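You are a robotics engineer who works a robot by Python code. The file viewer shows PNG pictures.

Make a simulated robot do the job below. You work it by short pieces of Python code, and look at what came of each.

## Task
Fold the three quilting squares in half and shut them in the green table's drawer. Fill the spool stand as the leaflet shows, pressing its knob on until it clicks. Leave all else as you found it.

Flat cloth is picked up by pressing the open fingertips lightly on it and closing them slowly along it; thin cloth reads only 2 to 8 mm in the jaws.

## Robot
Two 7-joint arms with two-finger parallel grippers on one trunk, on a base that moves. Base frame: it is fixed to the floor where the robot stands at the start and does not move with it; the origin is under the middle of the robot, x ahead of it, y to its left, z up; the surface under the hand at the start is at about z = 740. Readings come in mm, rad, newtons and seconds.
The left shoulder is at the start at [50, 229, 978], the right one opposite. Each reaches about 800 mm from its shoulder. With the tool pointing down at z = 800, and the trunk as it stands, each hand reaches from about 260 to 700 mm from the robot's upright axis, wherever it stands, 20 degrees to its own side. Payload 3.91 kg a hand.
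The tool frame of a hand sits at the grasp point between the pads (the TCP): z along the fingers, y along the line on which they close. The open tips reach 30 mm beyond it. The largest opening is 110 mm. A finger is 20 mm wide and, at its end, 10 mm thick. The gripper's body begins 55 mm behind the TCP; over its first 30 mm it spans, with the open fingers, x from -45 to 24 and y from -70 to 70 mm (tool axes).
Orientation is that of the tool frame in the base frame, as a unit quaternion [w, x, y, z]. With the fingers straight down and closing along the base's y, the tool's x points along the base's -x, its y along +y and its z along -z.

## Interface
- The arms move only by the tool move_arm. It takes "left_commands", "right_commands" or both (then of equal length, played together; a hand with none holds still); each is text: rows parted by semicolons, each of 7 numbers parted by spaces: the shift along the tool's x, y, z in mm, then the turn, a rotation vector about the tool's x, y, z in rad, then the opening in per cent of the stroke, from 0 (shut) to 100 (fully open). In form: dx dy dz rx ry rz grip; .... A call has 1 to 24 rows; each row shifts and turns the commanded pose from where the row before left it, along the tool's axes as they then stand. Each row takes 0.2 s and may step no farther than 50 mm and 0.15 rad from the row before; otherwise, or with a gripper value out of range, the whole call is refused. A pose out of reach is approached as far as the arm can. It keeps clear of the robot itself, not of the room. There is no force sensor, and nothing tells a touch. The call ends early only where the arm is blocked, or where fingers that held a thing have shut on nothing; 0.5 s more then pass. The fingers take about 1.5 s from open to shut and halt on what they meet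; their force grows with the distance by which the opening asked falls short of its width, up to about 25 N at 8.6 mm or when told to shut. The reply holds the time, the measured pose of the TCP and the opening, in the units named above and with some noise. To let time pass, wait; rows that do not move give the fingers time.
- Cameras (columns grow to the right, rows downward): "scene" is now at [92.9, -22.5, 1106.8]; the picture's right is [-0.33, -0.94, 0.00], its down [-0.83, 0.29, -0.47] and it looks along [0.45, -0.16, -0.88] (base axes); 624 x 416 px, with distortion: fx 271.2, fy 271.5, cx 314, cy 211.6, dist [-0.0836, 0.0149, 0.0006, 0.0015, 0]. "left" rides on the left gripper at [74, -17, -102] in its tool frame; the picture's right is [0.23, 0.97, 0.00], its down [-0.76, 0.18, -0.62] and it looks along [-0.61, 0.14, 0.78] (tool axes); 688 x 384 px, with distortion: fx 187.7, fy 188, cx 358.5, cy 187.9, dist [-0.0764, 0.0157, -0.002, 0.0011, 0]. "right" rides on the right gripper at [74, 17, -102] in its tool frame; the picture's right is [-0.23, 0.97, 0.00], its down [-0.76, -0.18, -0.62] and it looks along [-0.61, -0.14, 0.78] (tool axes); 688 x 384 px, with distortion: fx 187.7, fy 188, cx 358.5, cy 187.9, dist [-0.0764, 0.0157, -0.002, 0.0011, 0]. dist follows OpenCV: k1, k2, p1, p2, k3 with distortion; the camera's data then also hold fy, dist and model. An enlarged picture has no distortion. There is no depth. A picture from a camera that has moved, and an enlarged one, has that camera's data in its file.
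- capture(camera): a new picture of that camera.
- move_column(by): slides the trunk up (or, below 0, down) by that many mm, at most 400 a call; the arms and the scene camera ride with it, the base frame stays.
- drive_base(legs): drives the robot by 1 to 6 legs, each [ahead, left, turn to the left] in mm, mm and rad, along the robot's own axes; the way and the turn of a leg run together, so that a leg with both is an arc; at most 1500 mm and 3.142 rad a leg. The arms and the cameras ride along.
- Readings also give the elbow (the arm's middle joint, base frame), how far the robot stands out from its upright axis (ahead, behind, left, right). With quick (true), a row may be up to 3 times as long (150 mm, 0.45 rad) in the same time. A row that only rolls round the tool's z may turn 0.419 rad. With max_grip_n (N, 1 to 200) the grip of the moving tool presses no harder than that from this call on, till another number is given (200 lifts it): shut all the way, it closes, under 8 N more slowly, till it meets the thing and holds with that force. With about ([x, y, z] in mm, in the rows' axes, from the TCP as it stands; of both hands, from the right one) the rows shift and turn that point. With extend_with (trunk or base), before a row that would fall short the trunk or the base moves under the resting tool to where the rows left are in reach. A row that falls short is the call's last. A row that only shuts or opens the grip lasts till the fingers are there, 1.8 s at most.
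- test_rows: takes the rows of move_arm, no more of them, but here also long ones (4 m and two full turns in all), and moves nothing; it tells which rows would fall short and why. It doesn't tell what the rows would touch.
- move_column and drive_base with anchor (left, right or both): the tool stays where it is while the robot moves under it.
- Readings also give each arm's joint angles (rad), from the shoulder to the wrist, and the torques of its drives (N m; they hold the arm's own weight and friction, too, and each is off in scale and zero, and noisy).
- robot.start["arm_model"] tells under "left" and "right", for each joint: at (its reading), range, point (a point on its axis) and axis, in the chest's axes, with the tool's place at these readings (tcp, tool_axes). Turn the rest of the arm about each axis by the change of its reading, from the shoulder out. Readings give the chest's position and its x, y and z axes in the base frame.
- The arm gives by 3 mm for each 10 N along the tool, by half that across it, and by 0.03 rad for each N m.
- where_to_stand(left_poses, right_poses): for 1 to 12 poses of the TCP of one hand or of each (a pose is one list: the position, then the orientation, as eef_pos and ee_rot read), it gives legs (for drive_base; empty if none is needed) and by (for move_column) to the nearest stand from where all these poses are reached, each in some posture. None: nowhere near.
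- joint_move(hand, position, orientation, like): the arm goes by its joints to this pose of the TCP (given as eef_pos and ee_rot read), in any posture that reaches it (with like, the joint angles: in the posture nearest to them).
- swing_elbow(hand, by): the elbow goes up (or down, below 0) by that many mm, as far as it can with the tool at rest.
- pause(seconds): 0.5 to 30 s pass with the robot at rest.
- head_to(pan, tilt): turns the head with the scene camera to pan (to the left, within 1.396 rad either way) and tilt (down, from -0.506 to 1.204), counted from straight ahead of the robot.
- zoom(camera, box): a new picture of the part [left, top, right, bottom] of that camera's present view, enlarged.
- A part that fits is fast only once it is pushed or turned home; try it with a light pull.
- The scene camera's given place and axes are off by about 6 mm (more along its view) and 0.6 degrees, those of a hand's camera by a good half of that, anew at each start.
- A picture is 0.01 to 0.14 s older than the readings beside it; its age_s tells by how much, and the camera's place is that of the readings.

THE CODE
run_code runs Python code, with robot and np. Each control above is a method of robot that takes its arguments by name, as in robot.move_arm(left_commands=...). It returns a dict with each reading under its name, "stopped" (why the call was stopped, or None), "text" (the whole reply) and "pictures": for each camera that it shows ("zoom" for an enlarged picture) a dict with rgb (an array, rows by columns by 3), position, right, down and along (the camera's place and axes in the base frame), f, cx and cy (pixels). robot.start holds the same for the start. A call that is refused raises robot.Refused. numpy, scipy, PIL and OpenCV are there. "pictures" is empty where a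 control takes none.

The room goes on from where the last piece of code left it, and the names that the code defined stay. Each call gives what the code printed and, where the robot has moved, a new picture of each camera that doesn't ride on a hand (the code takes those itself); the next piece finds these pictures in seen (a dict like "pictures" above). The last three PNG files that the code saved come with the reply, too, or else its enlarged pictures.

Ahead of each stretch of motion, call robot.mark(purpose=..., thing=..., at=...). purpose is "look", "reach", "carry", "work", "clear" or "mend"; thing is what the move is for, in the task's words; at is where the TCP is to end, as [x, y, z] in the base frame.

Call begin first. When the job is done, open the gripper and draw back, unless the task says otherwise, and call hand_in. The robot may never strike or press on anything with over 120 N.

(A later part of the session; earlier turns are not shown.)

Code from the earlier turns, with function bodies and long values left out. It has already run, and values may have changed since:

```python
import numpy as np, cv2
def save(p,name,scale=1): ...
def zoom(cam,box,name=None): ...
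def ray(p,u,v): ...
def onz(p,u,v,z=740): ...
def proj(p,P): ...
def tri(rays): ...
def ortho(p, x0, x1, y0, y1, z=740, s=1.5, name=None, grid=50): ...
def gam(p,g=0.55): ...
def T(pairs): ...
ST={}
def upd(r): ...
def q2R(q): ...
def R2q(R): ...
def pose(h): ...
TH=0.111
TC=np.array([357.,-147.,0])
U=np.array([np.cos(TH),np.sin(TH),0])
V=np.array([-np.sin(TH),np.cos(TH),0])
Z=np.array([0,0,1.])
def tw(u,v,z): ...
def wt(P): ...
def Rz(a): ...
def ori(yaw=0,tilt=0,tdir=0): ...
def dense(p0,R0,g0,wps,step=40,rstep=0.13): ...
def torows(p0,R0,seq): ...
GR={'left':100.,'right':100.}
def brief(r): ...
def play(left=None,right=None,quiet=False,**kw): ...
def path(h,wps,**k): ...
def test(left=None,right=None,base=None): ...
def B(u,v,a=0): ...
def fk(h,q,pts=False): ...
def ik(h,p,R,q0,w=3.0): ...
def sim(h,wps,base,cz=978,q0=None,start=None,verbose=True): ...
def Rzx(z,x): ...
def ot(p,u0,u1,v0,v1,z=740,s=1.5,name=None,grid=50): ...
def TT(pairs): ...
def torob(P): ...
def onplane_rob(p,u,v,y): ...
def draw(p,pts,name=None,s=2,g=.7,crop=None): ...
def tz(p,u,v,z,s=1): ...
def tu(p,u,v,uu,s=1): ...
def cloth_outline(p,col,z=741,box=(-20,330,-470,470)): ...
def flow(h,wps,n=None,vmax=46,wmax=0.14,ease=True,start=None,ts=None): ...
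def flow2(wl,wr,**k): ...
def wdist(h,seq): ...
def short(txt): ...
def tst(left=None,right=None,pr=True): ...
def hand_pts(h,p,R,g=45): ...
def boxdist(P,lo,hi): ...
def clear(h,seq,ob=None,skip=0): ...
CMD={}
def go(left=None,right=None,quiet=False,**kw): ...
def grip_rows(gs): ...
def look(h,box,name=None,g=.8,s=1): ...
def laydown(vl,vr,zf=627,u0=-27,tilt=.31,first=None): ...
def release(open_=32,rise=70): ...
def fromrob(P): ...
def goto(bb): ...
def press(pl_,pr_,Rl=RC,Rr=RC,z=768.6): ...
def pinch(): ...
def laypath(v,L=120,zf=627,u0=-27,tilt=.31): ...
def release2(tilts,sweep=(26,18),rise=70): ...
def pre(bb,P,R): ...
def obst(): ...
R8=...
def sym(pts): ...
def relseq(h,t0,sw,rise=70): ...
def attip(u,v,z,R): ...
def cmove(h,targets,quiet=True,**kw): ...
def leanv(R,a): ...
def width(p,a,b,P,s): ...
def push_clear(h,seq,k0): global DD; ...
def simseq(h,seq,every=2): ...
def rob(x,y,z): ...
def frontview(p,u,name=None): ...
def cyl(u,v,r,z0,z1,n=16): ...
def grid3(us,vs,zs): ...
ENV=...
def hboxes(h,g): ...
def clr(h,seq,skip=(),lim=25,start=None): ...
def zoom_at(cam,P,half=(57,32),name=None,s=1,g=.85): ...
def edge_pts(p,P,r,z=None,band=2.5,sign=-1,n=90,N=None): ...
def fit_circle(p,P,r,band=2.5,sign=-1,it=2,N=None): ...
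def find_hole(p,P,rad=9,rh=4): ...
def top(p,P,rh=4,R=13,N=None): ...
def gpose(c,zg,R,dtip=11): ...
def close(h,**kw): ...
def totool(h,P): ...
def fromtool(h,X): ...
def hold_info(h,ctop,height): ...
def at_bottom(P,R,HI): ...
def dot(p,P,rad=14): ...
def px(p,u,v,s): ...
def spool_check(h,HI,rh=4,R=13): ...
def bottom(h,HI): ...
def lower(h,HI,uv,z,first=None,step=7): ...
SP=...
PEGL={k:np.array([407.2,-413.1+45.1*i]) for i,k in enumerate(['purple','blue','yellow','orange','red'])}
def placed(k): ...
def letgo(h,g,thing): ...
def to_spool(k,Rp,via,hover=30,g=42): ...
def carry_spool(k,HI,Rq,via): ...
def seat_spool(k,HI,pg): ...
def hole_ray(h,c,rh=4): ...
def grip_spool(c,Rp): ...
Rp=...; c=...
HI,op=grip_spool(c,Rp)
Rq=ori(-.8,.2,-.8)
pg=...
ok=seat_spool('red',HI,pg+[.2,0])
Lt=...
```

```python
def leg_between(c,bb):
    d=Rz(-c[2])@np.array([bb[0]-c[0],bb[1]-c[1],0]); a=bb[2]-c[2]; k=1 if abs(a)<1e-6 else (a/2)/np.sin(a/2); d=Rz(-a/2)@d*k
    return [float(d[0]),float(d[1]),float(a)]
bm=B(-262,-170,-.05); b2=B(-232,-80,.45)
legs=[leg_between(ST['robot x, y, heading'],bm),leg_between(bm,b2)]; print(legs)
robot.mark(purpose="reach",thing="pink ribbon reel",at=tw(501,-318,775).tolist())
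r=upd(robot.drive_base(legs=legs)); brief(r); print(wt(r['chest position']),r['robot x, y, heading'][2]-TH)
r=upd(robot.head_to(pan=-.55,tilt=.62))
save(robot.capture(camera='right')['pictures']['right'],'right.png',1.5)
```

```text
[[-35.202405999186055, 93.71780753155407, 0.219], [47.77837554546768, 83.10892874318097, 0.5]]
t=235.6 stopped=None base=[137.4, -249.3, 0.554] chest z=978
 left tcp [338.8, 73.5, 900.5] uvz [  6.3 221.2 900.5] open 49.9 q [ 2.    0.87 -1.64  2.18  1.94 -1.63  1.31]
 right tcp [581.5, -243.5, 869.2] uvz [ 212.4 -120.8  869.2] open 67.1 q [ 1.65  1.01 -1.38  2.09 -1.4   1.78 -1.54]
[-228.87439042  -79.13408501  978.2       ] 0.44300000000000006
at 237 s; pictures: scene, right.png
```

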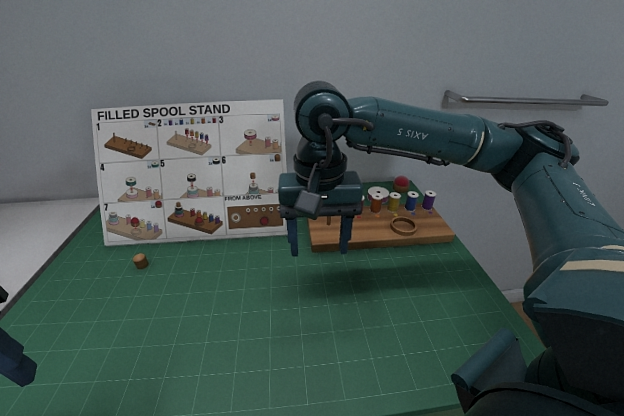

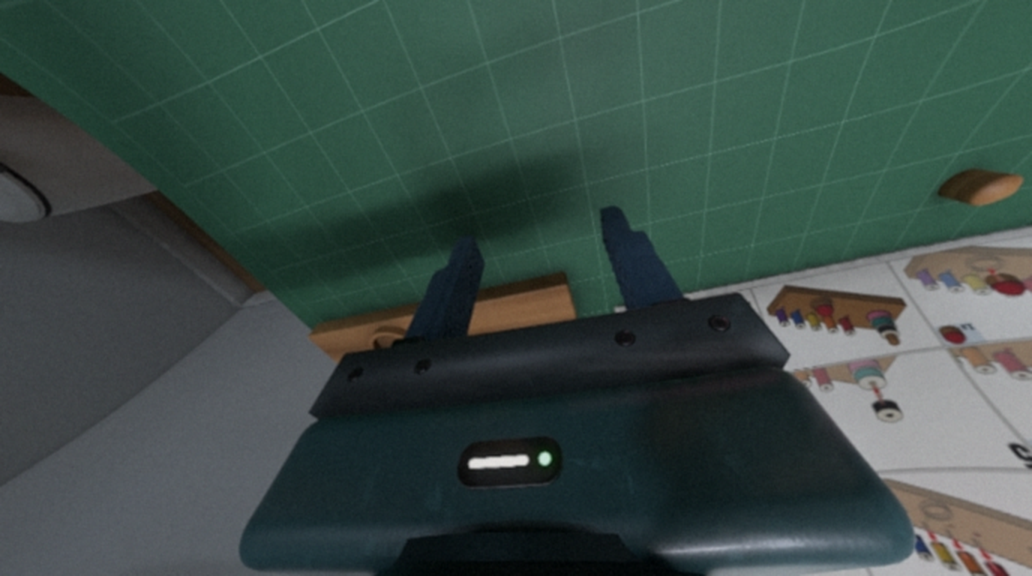

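```python
ENV['cushion']=cyl(550,-399,23.5,741,780); ENV['knob']=cyl(301,236,12,741,770)
CMD['right']=(*pose('right'),GR['right'])
R0_=ori(0,.08,0)
sr=flow('right',[(tw(300,-185,897),ori(-.03,.04),70),(tw(385,-218,897),R0_,74)],vmax=40)
print(clr('right',sr)); t=tst(right=sr)
if t.startswith('every'):
    cmove('right',sr,quiet=False)
    Ta=zoom_at('right',[tw(364,-158,843),tw(364,-158,767)],half=(72,40),name='z1.png',s=2)
    Ra_={}
    for k in['red','orange','yellow']:
        z=zoom_at('right',[tw(385,PEGL[k][1],767)]); Ra_[k]=z; d,r_=dot(z,tw(387,PEGL[k][1]-3,767.3)); Ra_[k+'dot']=d; print(k,wt(d).round(2),round(r_,2))
    Ra_['pink']=zoom_at('right',[tw(503,-320,763)],half=(57,32))
    zf=look('right',[260,110,470,230],'z2.png',s=2)
    p,R=pose('right'); o=ST['right_opening']/2
    draw(zf,[p+R@np.array(x) for x in[(10,-o,30),(-10,-o,30),(10,o,30),(-10,o,30)]],'z2.png',s=2)
    draw(Lt,[tw(364,-158,843),tw(364,-158,767)],'z3.png',s=2)
```

```text
{'tall': 21}
every row is in reach
t=238.8 stopped=None base=[137.5, -249.0, 0.554] chest z=978
 left tcp [338.7, 73.8, 900.6] uvz [  6.3 221.5 900.6] open 49.9 q [ 2.    0.87 -1.64  2.18  1.94 -1.63  1.31]
 right tcp [764.6, -321.1, 896.1] uvz [ 385.8 -218.2  896.1] open 79.2 q [ 1.66  1.07 -1.35  1.52 -1.61  1.82 -2.26]
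red [ 388.67 -240.12  767.3 ] 4.86
orange [ 388.1  -284.05  767.3 ] 4.93
yellow [ 387.66 -328.07  767.3 ] 4.98
at 239 s; pictures: scene, z1.png, z2.png, z3.png
```

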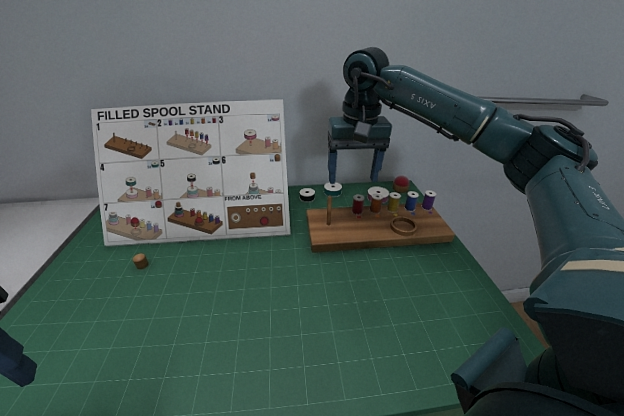

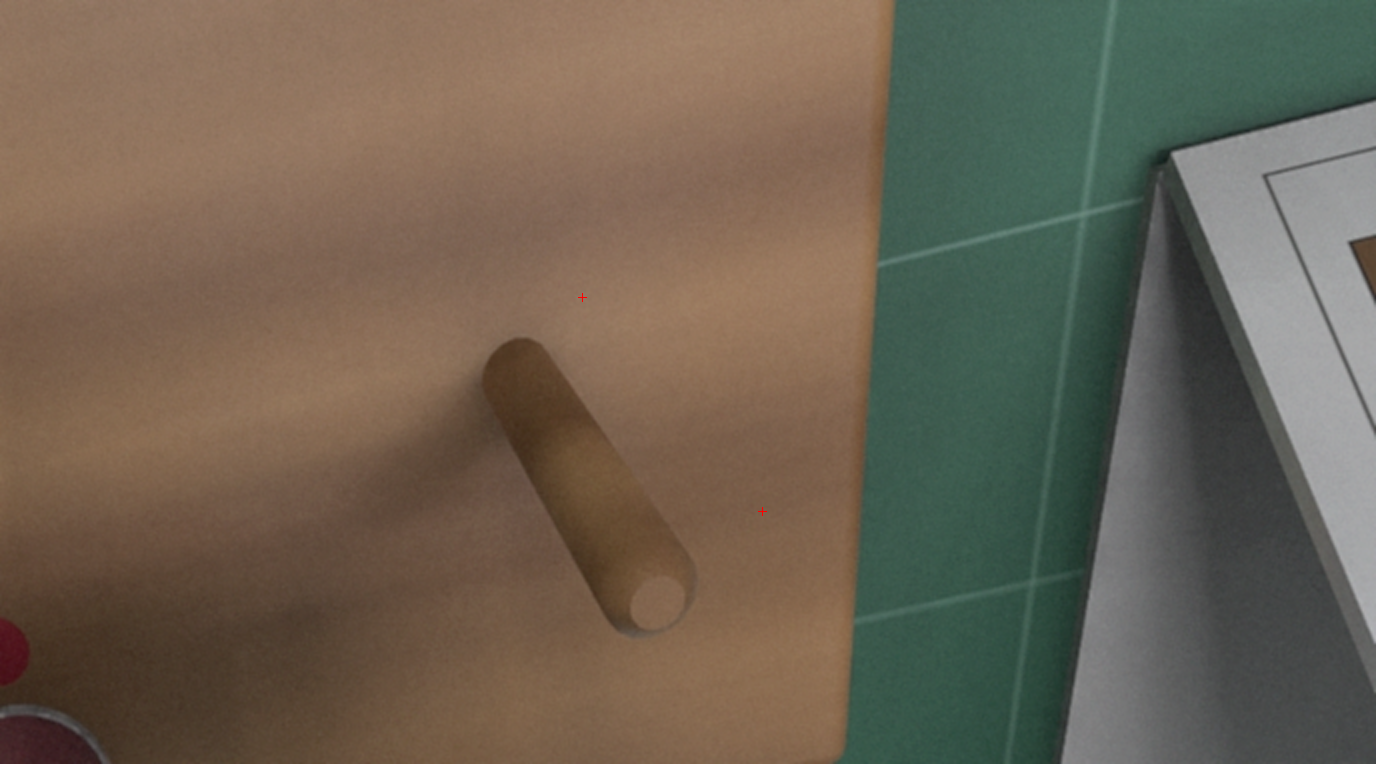

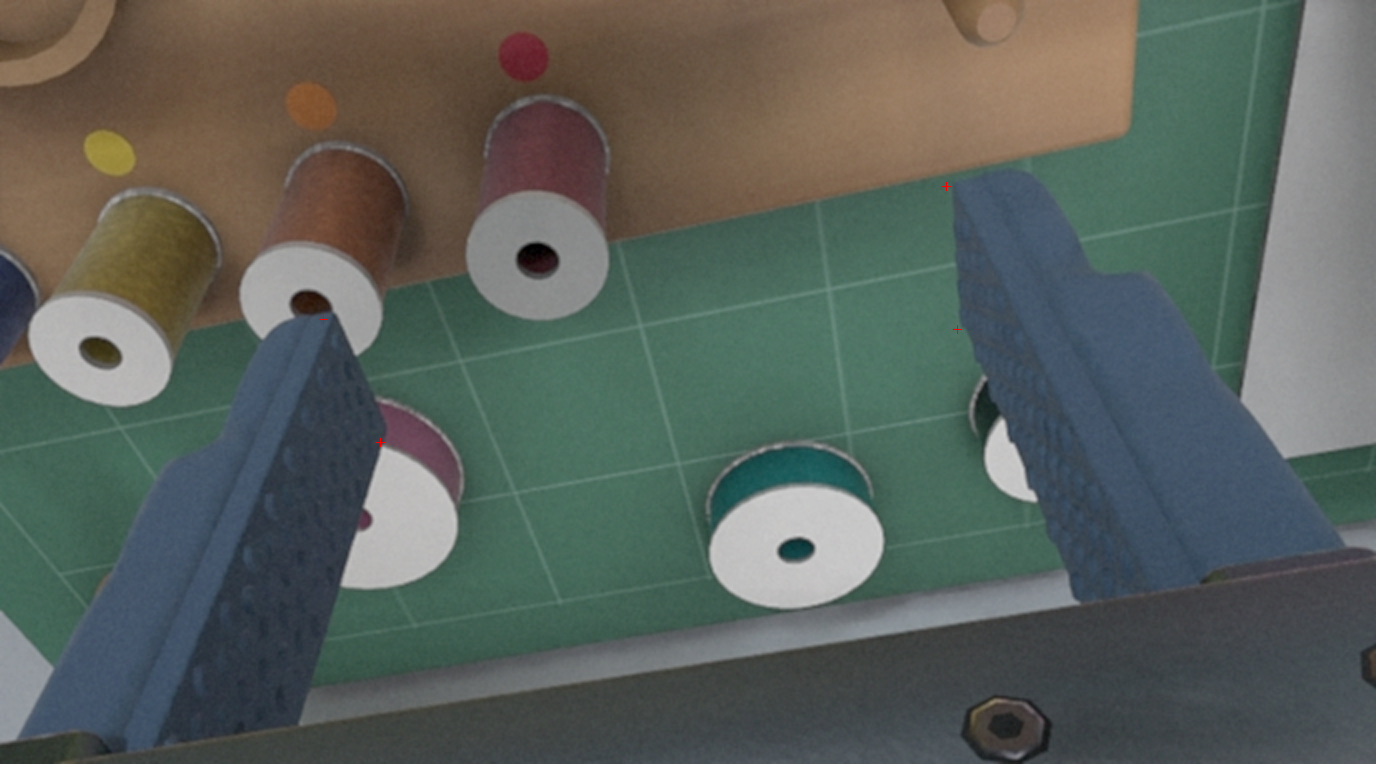

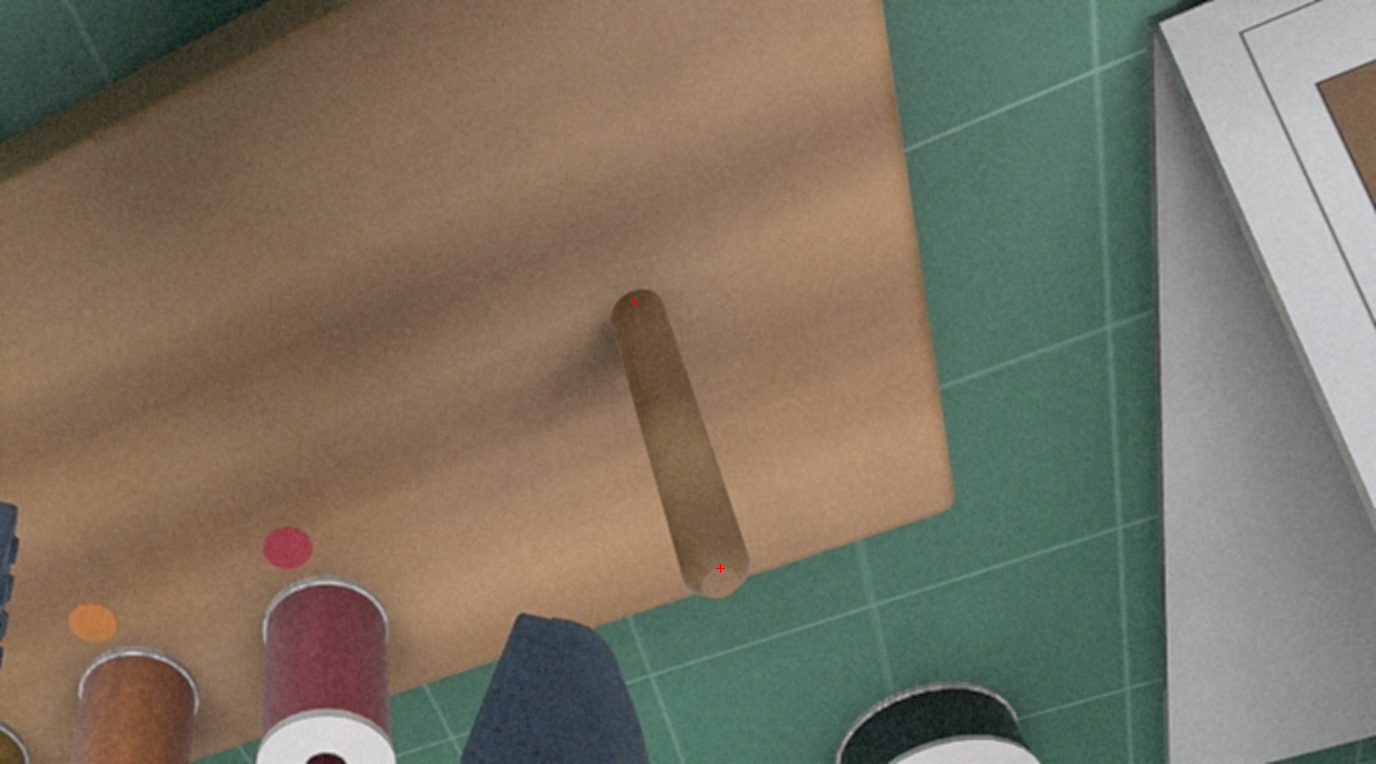

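```python
RAW_ZOOM=zoom
CFIX={'right':np.zeros(3)}
def fixcam(p,h):
    if h!='right': return p
    q=dict(p); q['position']=np.array(p['position'])+np.stack([p['right'],p['down'],p['along']],1)@CFIX['right']; return q
for back in(0,5,7,9):
    CFIX['right']=np.array([0,0,-back]); out=[]
    for k in['red','orange','yellow']:
        d,r_=dot(fixcam(Ra_[k],'right'),tw(387,PEGL[k][1]-3,767.3)); out.append(wt(d)[:2]); print('  ',k,wt(d).round(2),round(r_,2))
    print(back,np.linalg.norm(out[0]-out[2])/2)
    Rg_=fixcam(R8,'right')
CFIX['right']=np.array([0,0,-7.])
def zoom(cam,box,name=None): return fixcam(RAW_ZOOM(cam,box,name),cam)
Ta=fixcam(Ta,'right')
for z in(841,843,845): print('right cam',z,tz(*px(Ta,657,603,2)[:3],z),' left cam',tz(*px(Lt,721,584,2)[:3],z))
print('base',tz(*px(Ta,519,374,2)[:3],767.3),tz(*px(Lt,637,314,2)[:3],767.3))
R_pk=ori(0,.08,0)
def gp2(c,ztip,R): return np.array([c[0],c[1],ztip])+np.array([R[0,2],R[1,2],0])*9-R[:,2]*30
sr=flow('right',[(tw(455,-285,880),R_pk,76),(gp2(tw(506,-322,0),744.5,R_pk)-R_pk[:,2]*55,R_pk,76)],vmax=36,start=CMD['right'])
print(clr('right',sr+[(gp2(tw(506,-322,0),744.5,R_pk),R_pk,72)],lim=30)); t=tst(right=sr)
if t.startswith('every'):
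    cmove('right',sr,quiet=False)
    z=zoom_at('right',[tw(505,-322,763)],half=(72,40)); c,r_=top(z,tw(505,-322,763),rh=5.5,R=29.5); draw(z,[c],'z1.png',s=1.5)
```

```text
red [ 388.67 -240.12  767.3 ] 4.86
   orange [ 388.1  -284.05  767.3 ] 4.93
   yellow [ 387.66 -328.07  767.3 ] 4.98
0 43.982797904384924
   red [ 386.73 -240.06  767.3 ] 4.94
   orange [ 386.14 -284.7   767.3 ] 5.0
   yellow [ 385.68 -329.46  767.3 ] 5.04
5 44.700145049514894
   red [ 385.93 -240.04  767.3 ] 4.96
   orange [ 385.35 -284.97  767.3 ] 5.04
   yellow [ 384.89 -330.01  767.3 ] 5.06
7 44.98651356165153
   red [ 385.15 -240.02  767.3 ] 4.99
   orange [ 384.57 -285.23  767.3 ] 5.07
   yellow [ 384.1  -330.55  767.3 ] 5.09
9 45.26868452765942
right cam 841 [ 368.4 -164.5  841. ]  left cam [ 368.4 -158.4  841. ]
right cam 843 [ 367.5 -165.   843. ]  left cam [ 366.8 -158.4  843. ]
right cam 845 [ 366.6 -165.4  845. ]  left cam [ 365.1 -158.4  845. ]
base [ 367.5 -164.5  767.3] [ 366.3 -158.2  767.3]
{'pinkreel': 6, 'cushion': 18}
every row is in reach
t=240.5 stopped=None base=[137.5, -249.0, 0.554] chest z=979
 left tcp [338.7, 73.8, 900.6] uvz [  6.3 221.5 900.6] open 49.9 q [ 2.    0.87 -1.64  2.18  1.94 -1.63  1.31]
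 right tcp [889.8, -411.8, 828.9] uvz [ 500.2 -322.2  828.9] open 83.5 q [ 1.58  0.96 -1.42  0.83 -1.7   1.62 -2.83]
 flange [ 499.23 -326.33  763.  ] r 28.58 e 0.04 n 90 | hole [ 499.28 -326.34  763.  ] r 5.57 e 0.02
at 240 s; pictures: scene, z1.png
```

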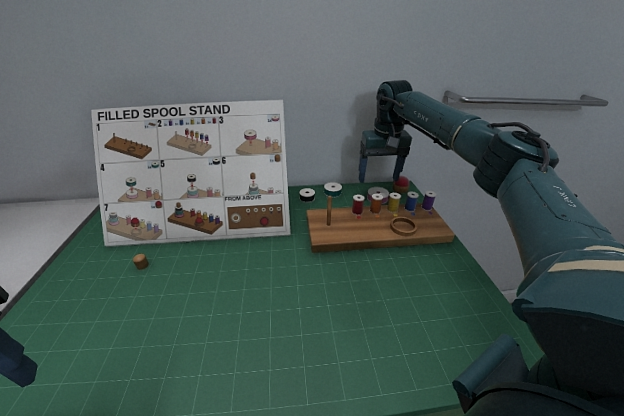

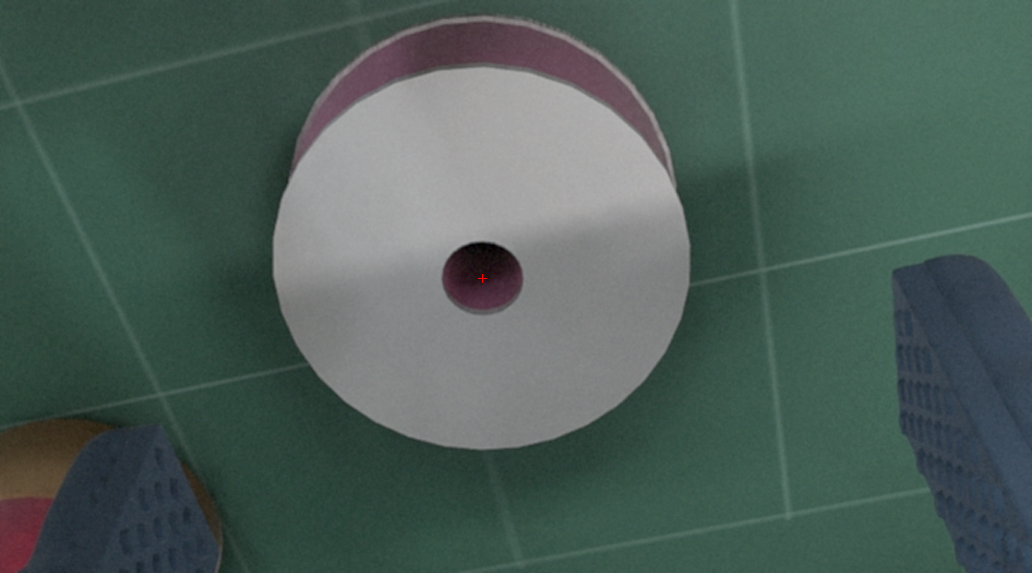

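```python
def grip_reel(name,c,Rp,R_out,g,ztip=745):
    r0,ca,ra=hole_ray('right',c,5.5)
    sr=flow('right',[(gp2(ca,ztip,Rp),Rp,g)],vmax=16,start=CMD['right']); ENV[name]=cyl(*wt(ca)[:2],R_out,742,763,24); print(clr('right',sr,start=CMD['right'],lim=30))
    cmove('right',sr); print('lag',(pose('right')[0]-CMD['right'][0]).round(1))
    r1,cb,rb=hole_ray('right',ca,5.5); P,e=tri([r0,r1]); print('tri',wt(P).round(2),np.round(e,2),'radii %.3f %.3f'%(ra,rb))
    zt=float(np.clip(P[2],759,765)); o,d=r1; c=o+d*(zt-o[2])/d[2]
    r=close('right'); _,c1,_=hole_ray('right',c,5.5)
    HI=hold_info('right',c1,zt-742); print('top in tool',HI['top'].round(2),'H',round(HI['H'],1)); return HI,r['right_opening']
HI,op=grip_reel('pinkreel',c,R_pk,28.6,68)
def reel_check(HI,R):
    h='right'; ct=fromtool(h,HI['top']); N=pose(h)[1]@HI['ax']
    z=zoom_at(h,[ct,ct-N*HI['H']],half=(100,56))
    c2,r2,e2,_=fit_circle(z,ct,5.5,band=1.5,sign=1,N=N); print('top shift (tool)',(totool(h,c2)-HI['top']).round(2),'r %.2f'%r2,'axis',wt(TC+N).round(3))
    a=np.linspace(0,2*np.pi,32,endpoint=False); e1=np.cross(N,V); e1/=np.linalg.norm(e1); e2_=np.cross(N,e1)
    draw(z,[c2-N*k+R*(e1*np.cos(t)+e2_*np.sin(t)) for t in a for k in(0,HI['H'])],'z3.png',s=2)
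    return c2
reel_check(HI,28.6);
```

```text
{'pinkreel': 9, 'cushion': 21}
lag [ 0.5 -0.6 -0.4]
tri [ 499.17 -326.27  763.32] [0. 0.] radii 5.601 5.585
opening 55.0
top in tool [-0.33  2.39 11.14] H 21.3
top shift (tool) [ 0.09 -0.04 -0.01] r 5.50 axis [0. 0. 1.]
at 243 s; pictures: scene, z3.png
```

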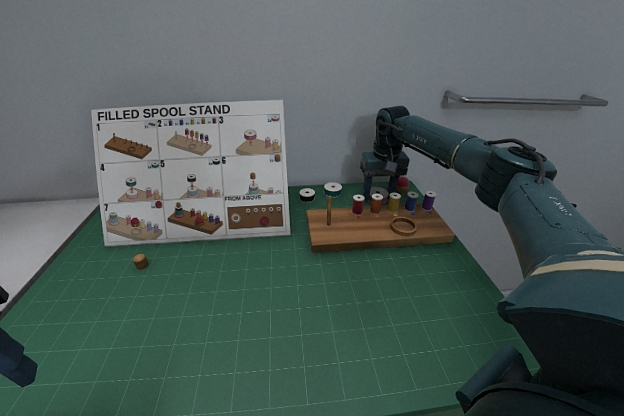

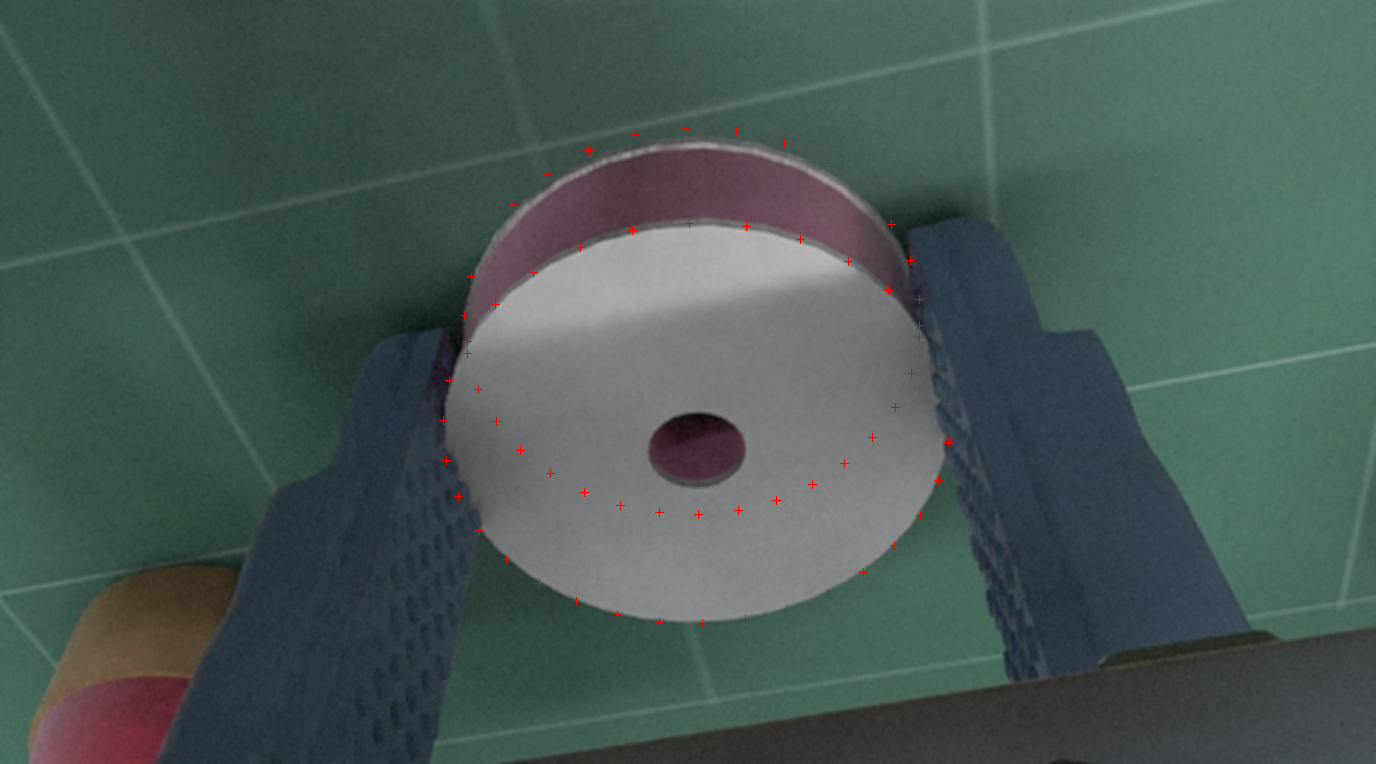

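```python
HI['H']=19.5
POST=np.array([367.5,-164.8]); DOTREF=np.array([385.93,-240.04])
ENV['tall']=cyl(*POST,5,767,844)
for k in PEGL: ENV[k]=cyl(PEGL[k][0],PEGL[k][1]-6.5,13,767,811); ENV.pop('peg_'+k,None)
def obj_clear(h,seq,HI,R,skip,lim=20):
    d={}
    for p,Rr,g in dense(*CMD[h],seq,step=8):
        b=p+Rr@(HI['top']-HI['ax']*HI['H'])
        for kk,P in ENV.items():
            if kk in skip: continue
            Q=P-b; dd=np.hypot(np.maximum(np.hypot(Q[:,0],Q[:,1])-R,0),np.maximum(np.maximum(-Q[:,2],Q[:,2]-HI['H']),0)).min()
            if dd<lim: d[kk]=min(d.get(kk,99),round(dd))
    return d
def carry_reel(name,thing,HI,R,Rq,via,zseat,lift=45):
    robot.mark(purpose="carry",thing=thing+" onto the tall post",at=at_bottom(tw(*POST,zseat),Rq,HI).tolist())
    p0,R0,_=CMD['right']
    wps=[(p0+Z*lift-U*3,R0,0)]+[(at_bottom(tw(*x),Rr,HI),Rr,0) for x,Rr in via]+[(at_bottom(tw(*POST,852),Rq,HI),Rq,0)]
    sr=flow('right',wps,start=CMD['right'],vmax=36)
    cc=clr('right',sr+[(at_bottom(tw(*POST,zseat),Rq,HI),Rq,R*2/1.1+8)],skip=[name]); d=obj_clear('right',sr,HI,R,[name]); print(len(sr),cc,d)
    t=tst(right=sr+[(at_bottom(tw(*POST,zseat),Rq,HI),Rq,0)])
    if not t.startswith('every') or min(list(cc.values())+list(d.values())+[9])<2: return None
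    cmove('right',sr)
    z=zoom_at('right',[tw(*DOTREF,767.3)]); dd,r_=dot(z,tw(*DOTREF,767.3),rad=11); off=wt(dd)[:2]-DOTREF; print('dot',wt(dd).round(2),round(r_,2),'off',off.round(2))
    c2=reel_check(HI,R); HI['top']=totool('right',c2); print('bottom',bottom('right',HI).round(2))
    zoom_at('scene',[tw(367,-156,835)],name='z1.png',s=2)
    return POST+off
pg=carry_reel('pinkreel','pink ribbon reel',HI,28.6,R_pk,[((470,-290,840),R_pk),((400,-205,862),R_pk)],767)
```

```text
9 {'tall': -1, 'board': 1, 'red': 24} {'tall': 8}
every row is in reach
at 243 s; pictures: scene
```

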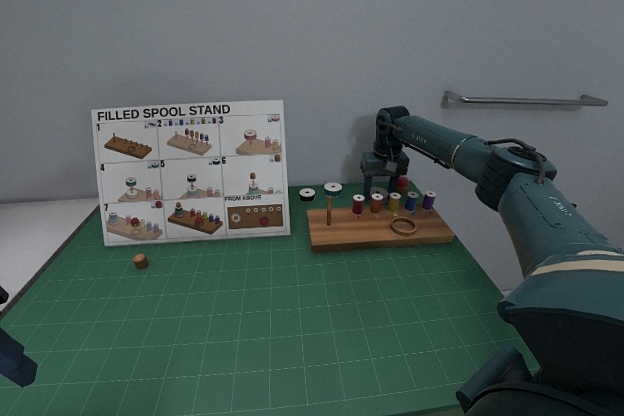

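```python
def carry_reel(name,thing,HI,R,Rq,via,zseat,lift=45):
    robot.mark(purpose="carry",thing=thing+" onto the tall post",at=at_bottom(tw(*POST,zseat),Rq,HI).tolist())
    p0,R0,_=CMD['right']; g=R*2/1.1
    wps=[(p0+Z*lift-U*3,R0,0)]+[(at_bottom(tw(*x),Rr,HI),Rr,0) for x,Rr in via]+[(at_bottom(tw(*POST,853),Rq,HI),Rq,0)]
    sr=flow('right',wps,start=CMD['right'],vmax=36)
    cc=clr('right',[(p,Rr,g) for p,Rr,_ in sr]+[(at_bottom(tw(*POST,zseat),Rq,HI),Rq,g+8)],skip=[name,'board','stack']); d=obj_clear('right',sr,HI,R,[name]); print(len(sr),cc,d)
    t=tst(right=sr+[(at_bottom(tw(*POST,zseat),Rq,HI),Rq,0)])
    if not t.startswith('every') or min(list(cc.values())+list(d.values())+[9])<3: return None
    cmove('right',sr)
    z=zoom_at('right',[tw(*DOTREF,767.3)]); dd,r_=dot(z,tw(*DOTREF,767.3),rad=11); off=wt(dd)[:2]-DOTREF; print('dot',wt(dd).round(2),round(r_,2),'off',off.round(2))
    c2=reel_check(HI,R); HI['top']=totool('right',c2); print('bottom',bottom('right',HI).round(2))
    zoom_at('scene',[tw(367,-156,835)],name='z1.png',s=2)
    return POST+off
pg=carry_reel('pinkreel','pink ribbon reel',HI,28.6,R_pk,[((470,-290,840),R_pk),((400,-205,863),R_pk)],767)
```

```text
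9 {'tall': 8, 'red': 24} {'tall': 9}
every row is in reach
dot [ 386.48 -239.65  767.3 ] 4.98 off [0.55 0.39]
top shift (tool) [ 0.3  -0.07 -0.02] r 5.50 axis [-0. -0.  1.]
bottom [ 366.57 -165.74  852.92]
at 246 s; pictures: scene, z3.png, z1.png
```

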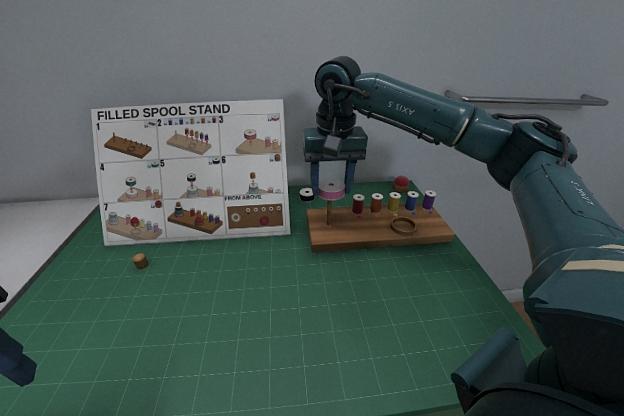

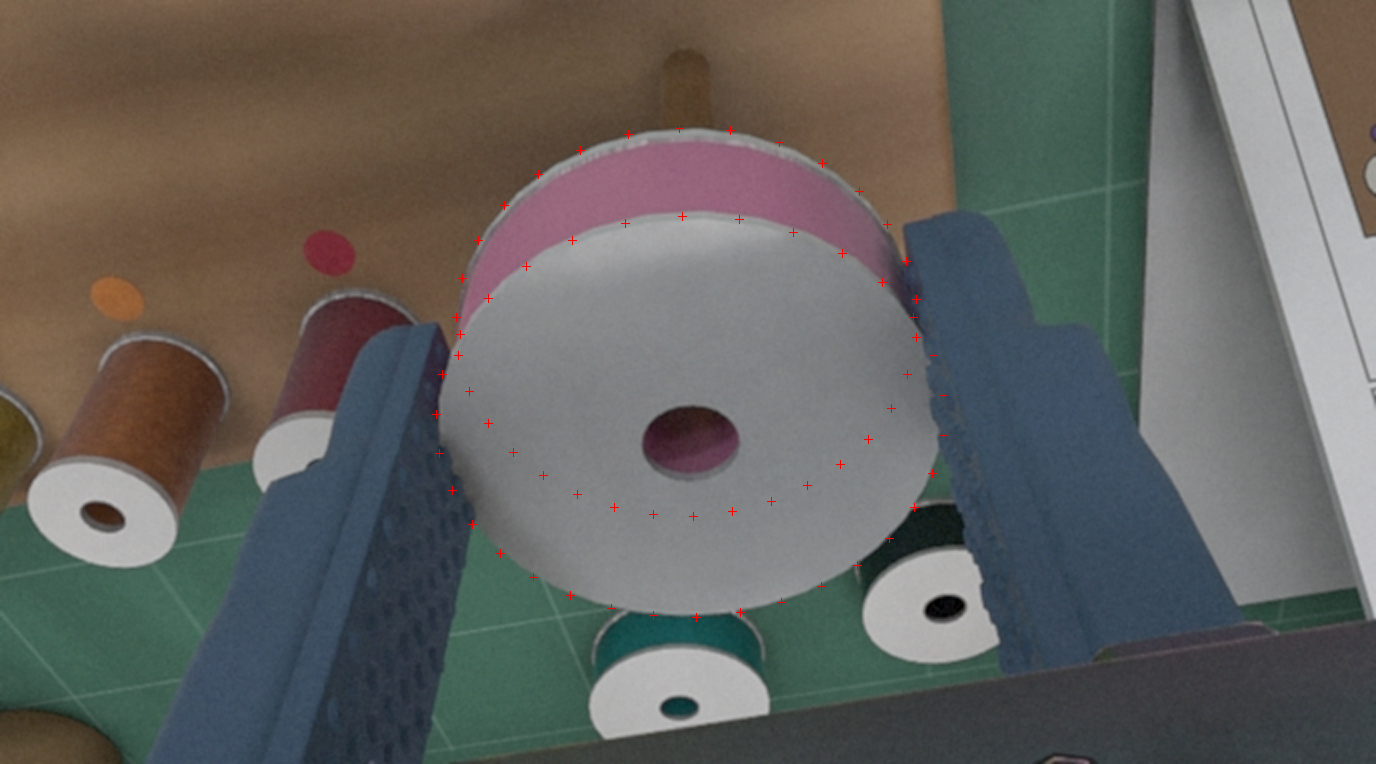

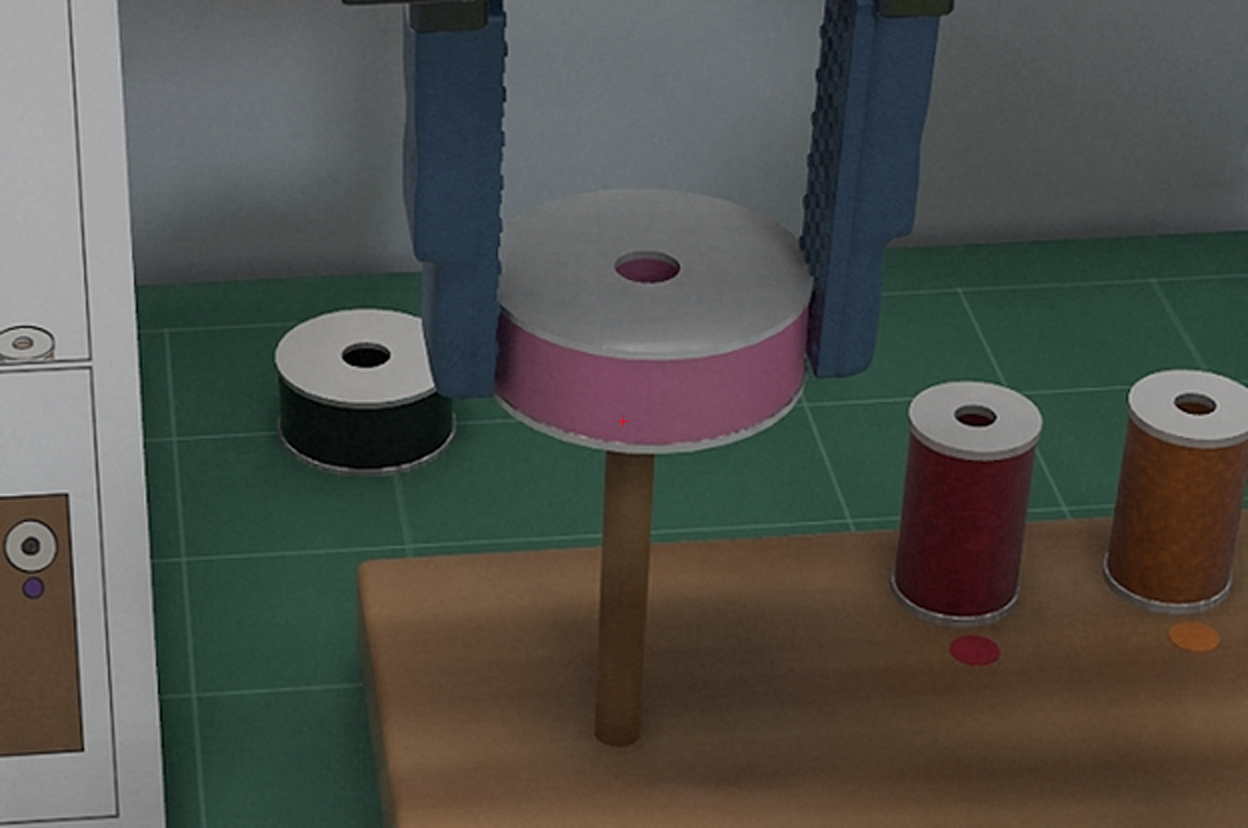

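```python
import inspect
print(list(ENV.keys()))
print(bottom('right',HI), HI)
```

```text
['leaf', 'wall', 'board', 'tall', 'ring', 'black', 'teal', 'pinkreel', 'cushion', 'knob', 'red', 'orange', 'yellow', 'blue', 'purple']
[ 366.57269088 -165.74302356  852.91993583] {'top': array([-0.02386531,  2.32061962, 11.11354803]), 'ax': array([-0.08188069, -0.00259387, -0.99663876]), 'H': 19.5}
at 246 s; pictures: none, as the robot has not moved
```

```python
z1=zoom_at('scene',[tw(367,-160,840)],name='z1.png',s=2)
pr=robot.capture(camera='right')['pictures']['right']
from PIL import Image
Image.fromarray(pr['rgb']).resize((1376,768)).save('z2.png')
ps=robot.capture(camera='scene')['pictures']['scene']
Image.fromarray(ps['rgb']).resize((1248,832)).save('z3.png')
```

```text
at 246 s; pictures: z1.png, z2.png, z3.png
```

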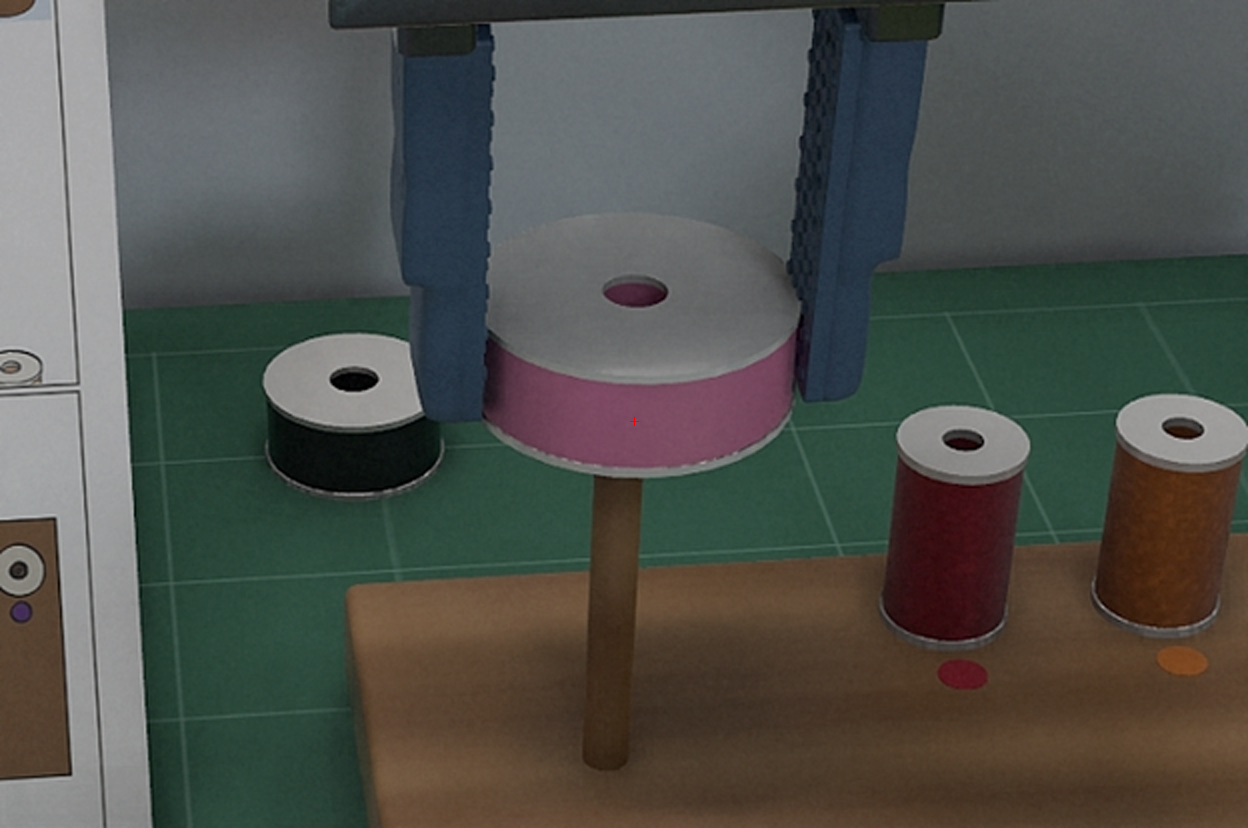

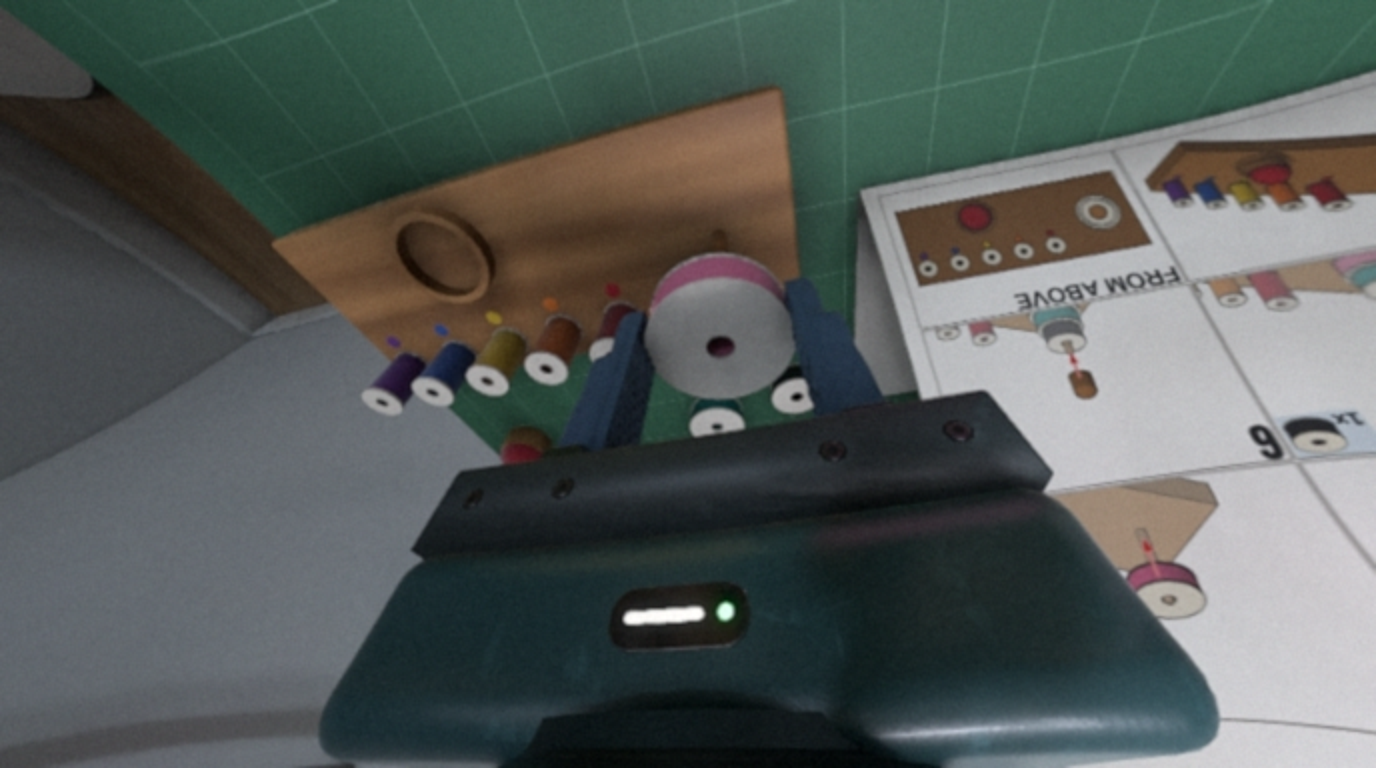

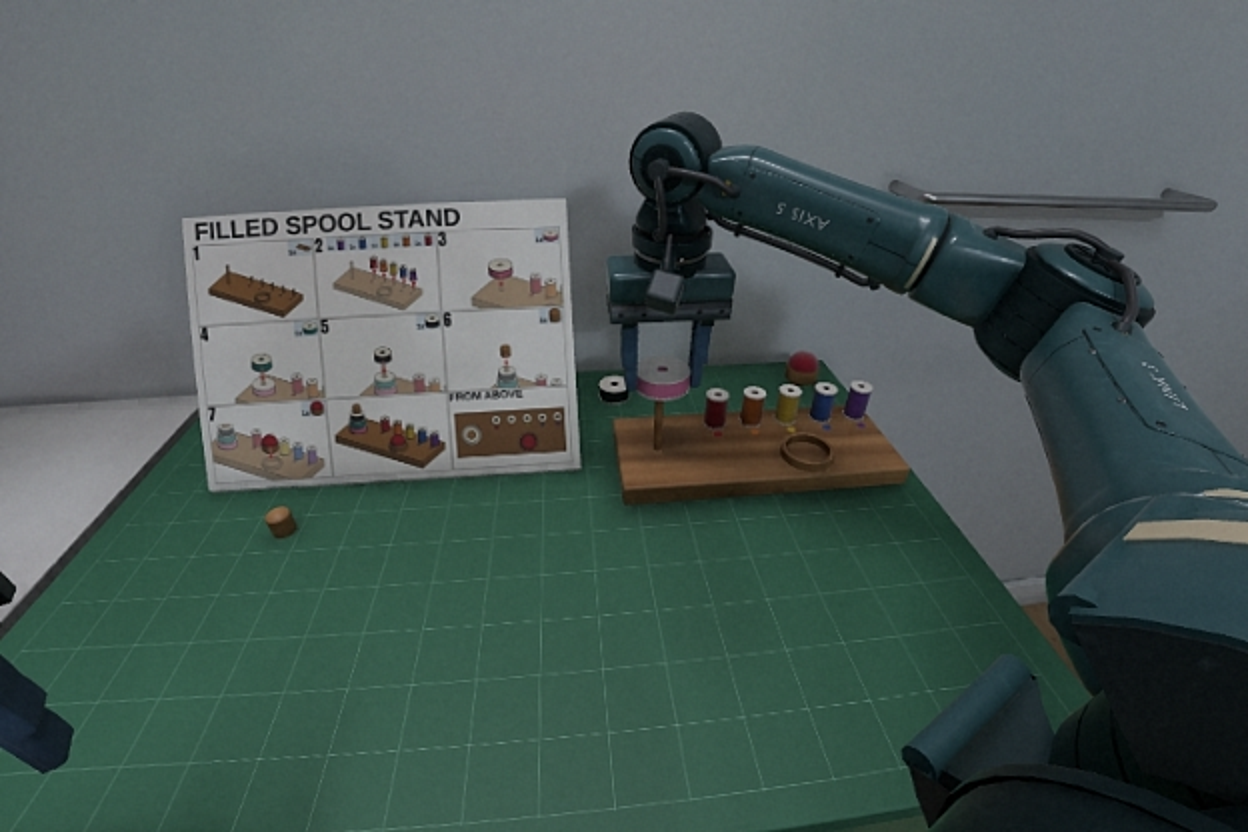

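```python
robot.mark(purpose="carry",thing="pink reel onto the tall post",at=at_bottom(tw(368,-164.1,767),R_pk,HI).tolist())
lag=lower('right',HI,(368,-164.1),834)
z1=zoom_at('scene',[tw(367,-160,830)],name='z1.png',s=2)
if lag[2]<1.5:
    c2=reel_check(HI,28)
    print('bottom',bottom('right',HI))
```

```text
bottom [ 367.7 -163.7  834.5] lag [-0.8 -0.5  0.4]
top shift (tool) [ 0.21 -0.21 -0.02] r 5.50 axis [ 0.002 -0.     1.   ]
bottom [ 367.74923549 -163.66391716  834.51838559]
at 247 s; pictures: scene, z1.png, z3.png
```

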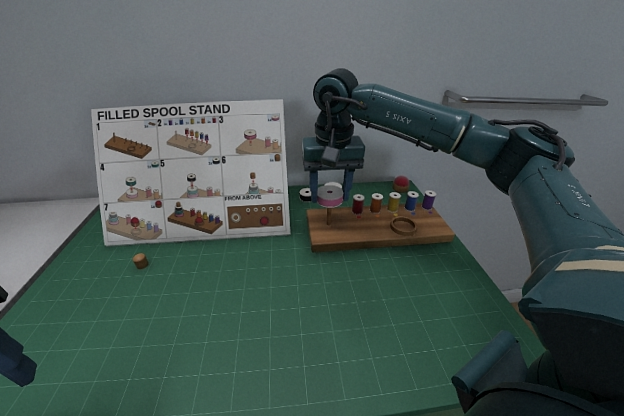

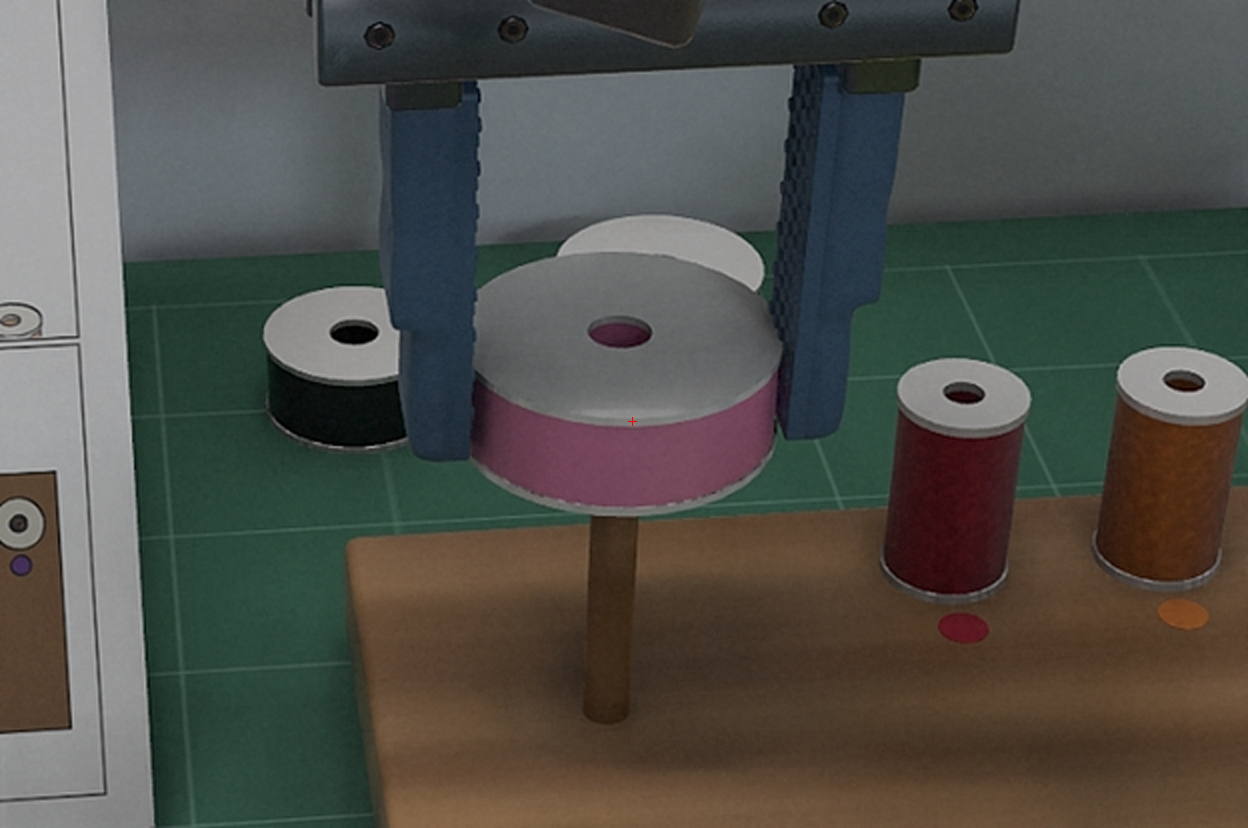

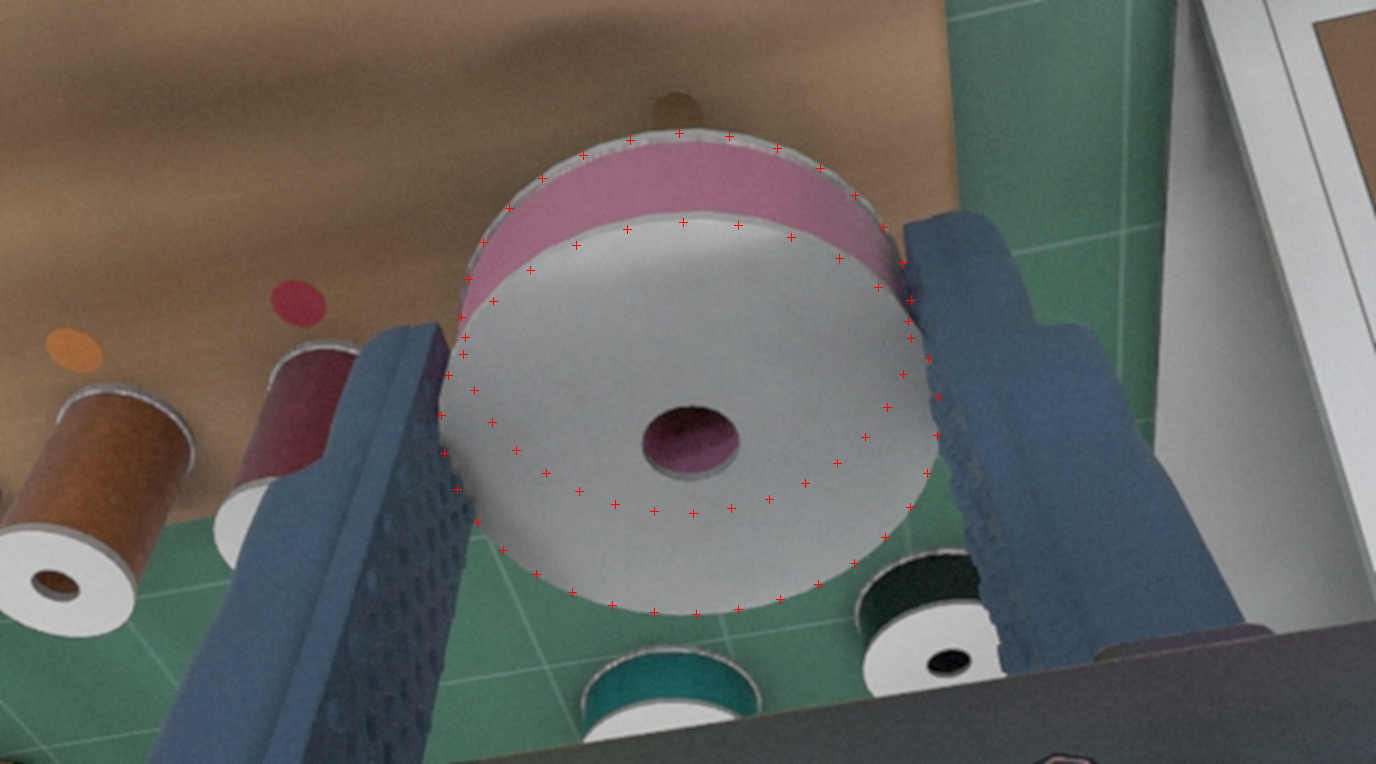

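```python
lag=lower('right',HI,(367.9,-163.9),767,step=13)
z1=zoom_at('scene',[tw(367,-160,800)],name='z1.png',s=2)
c2=reel_check(HI,28)
print(ST['right_torques'] if 'right_torques' in ST else list(ST.keys()))
```

```text
bottom [ 368.8 -164.   770.8] lag [-0.1 -0.4  4.3]
top shift (tool) [ 0.17 -0.13 -0.01] r 5.56 axis [-0.004  0.     1.   ]
['time', 'left_eef_pos', 'left_ee_rot', 'left_opening', 'left_joint angles', 'left_joint torques', 'left_elbow', 'right_eef_pos', 'right_ee_rot', 'right_opening', 'right_joint angles', 'right_joint torques', 'right_elbow', 'trunk travel left (down, up)', 'robot x, y, heading', 'stands out', 'chest position', 'chest axes', 'head pan, tilt', 'arm_model', "left joints allow a turn about the tool's z of", "right joints allow a turn about the tool's z of", 'stopped in leg 1']
at 248 s; pictures: scene, z1.png, z3.png
```

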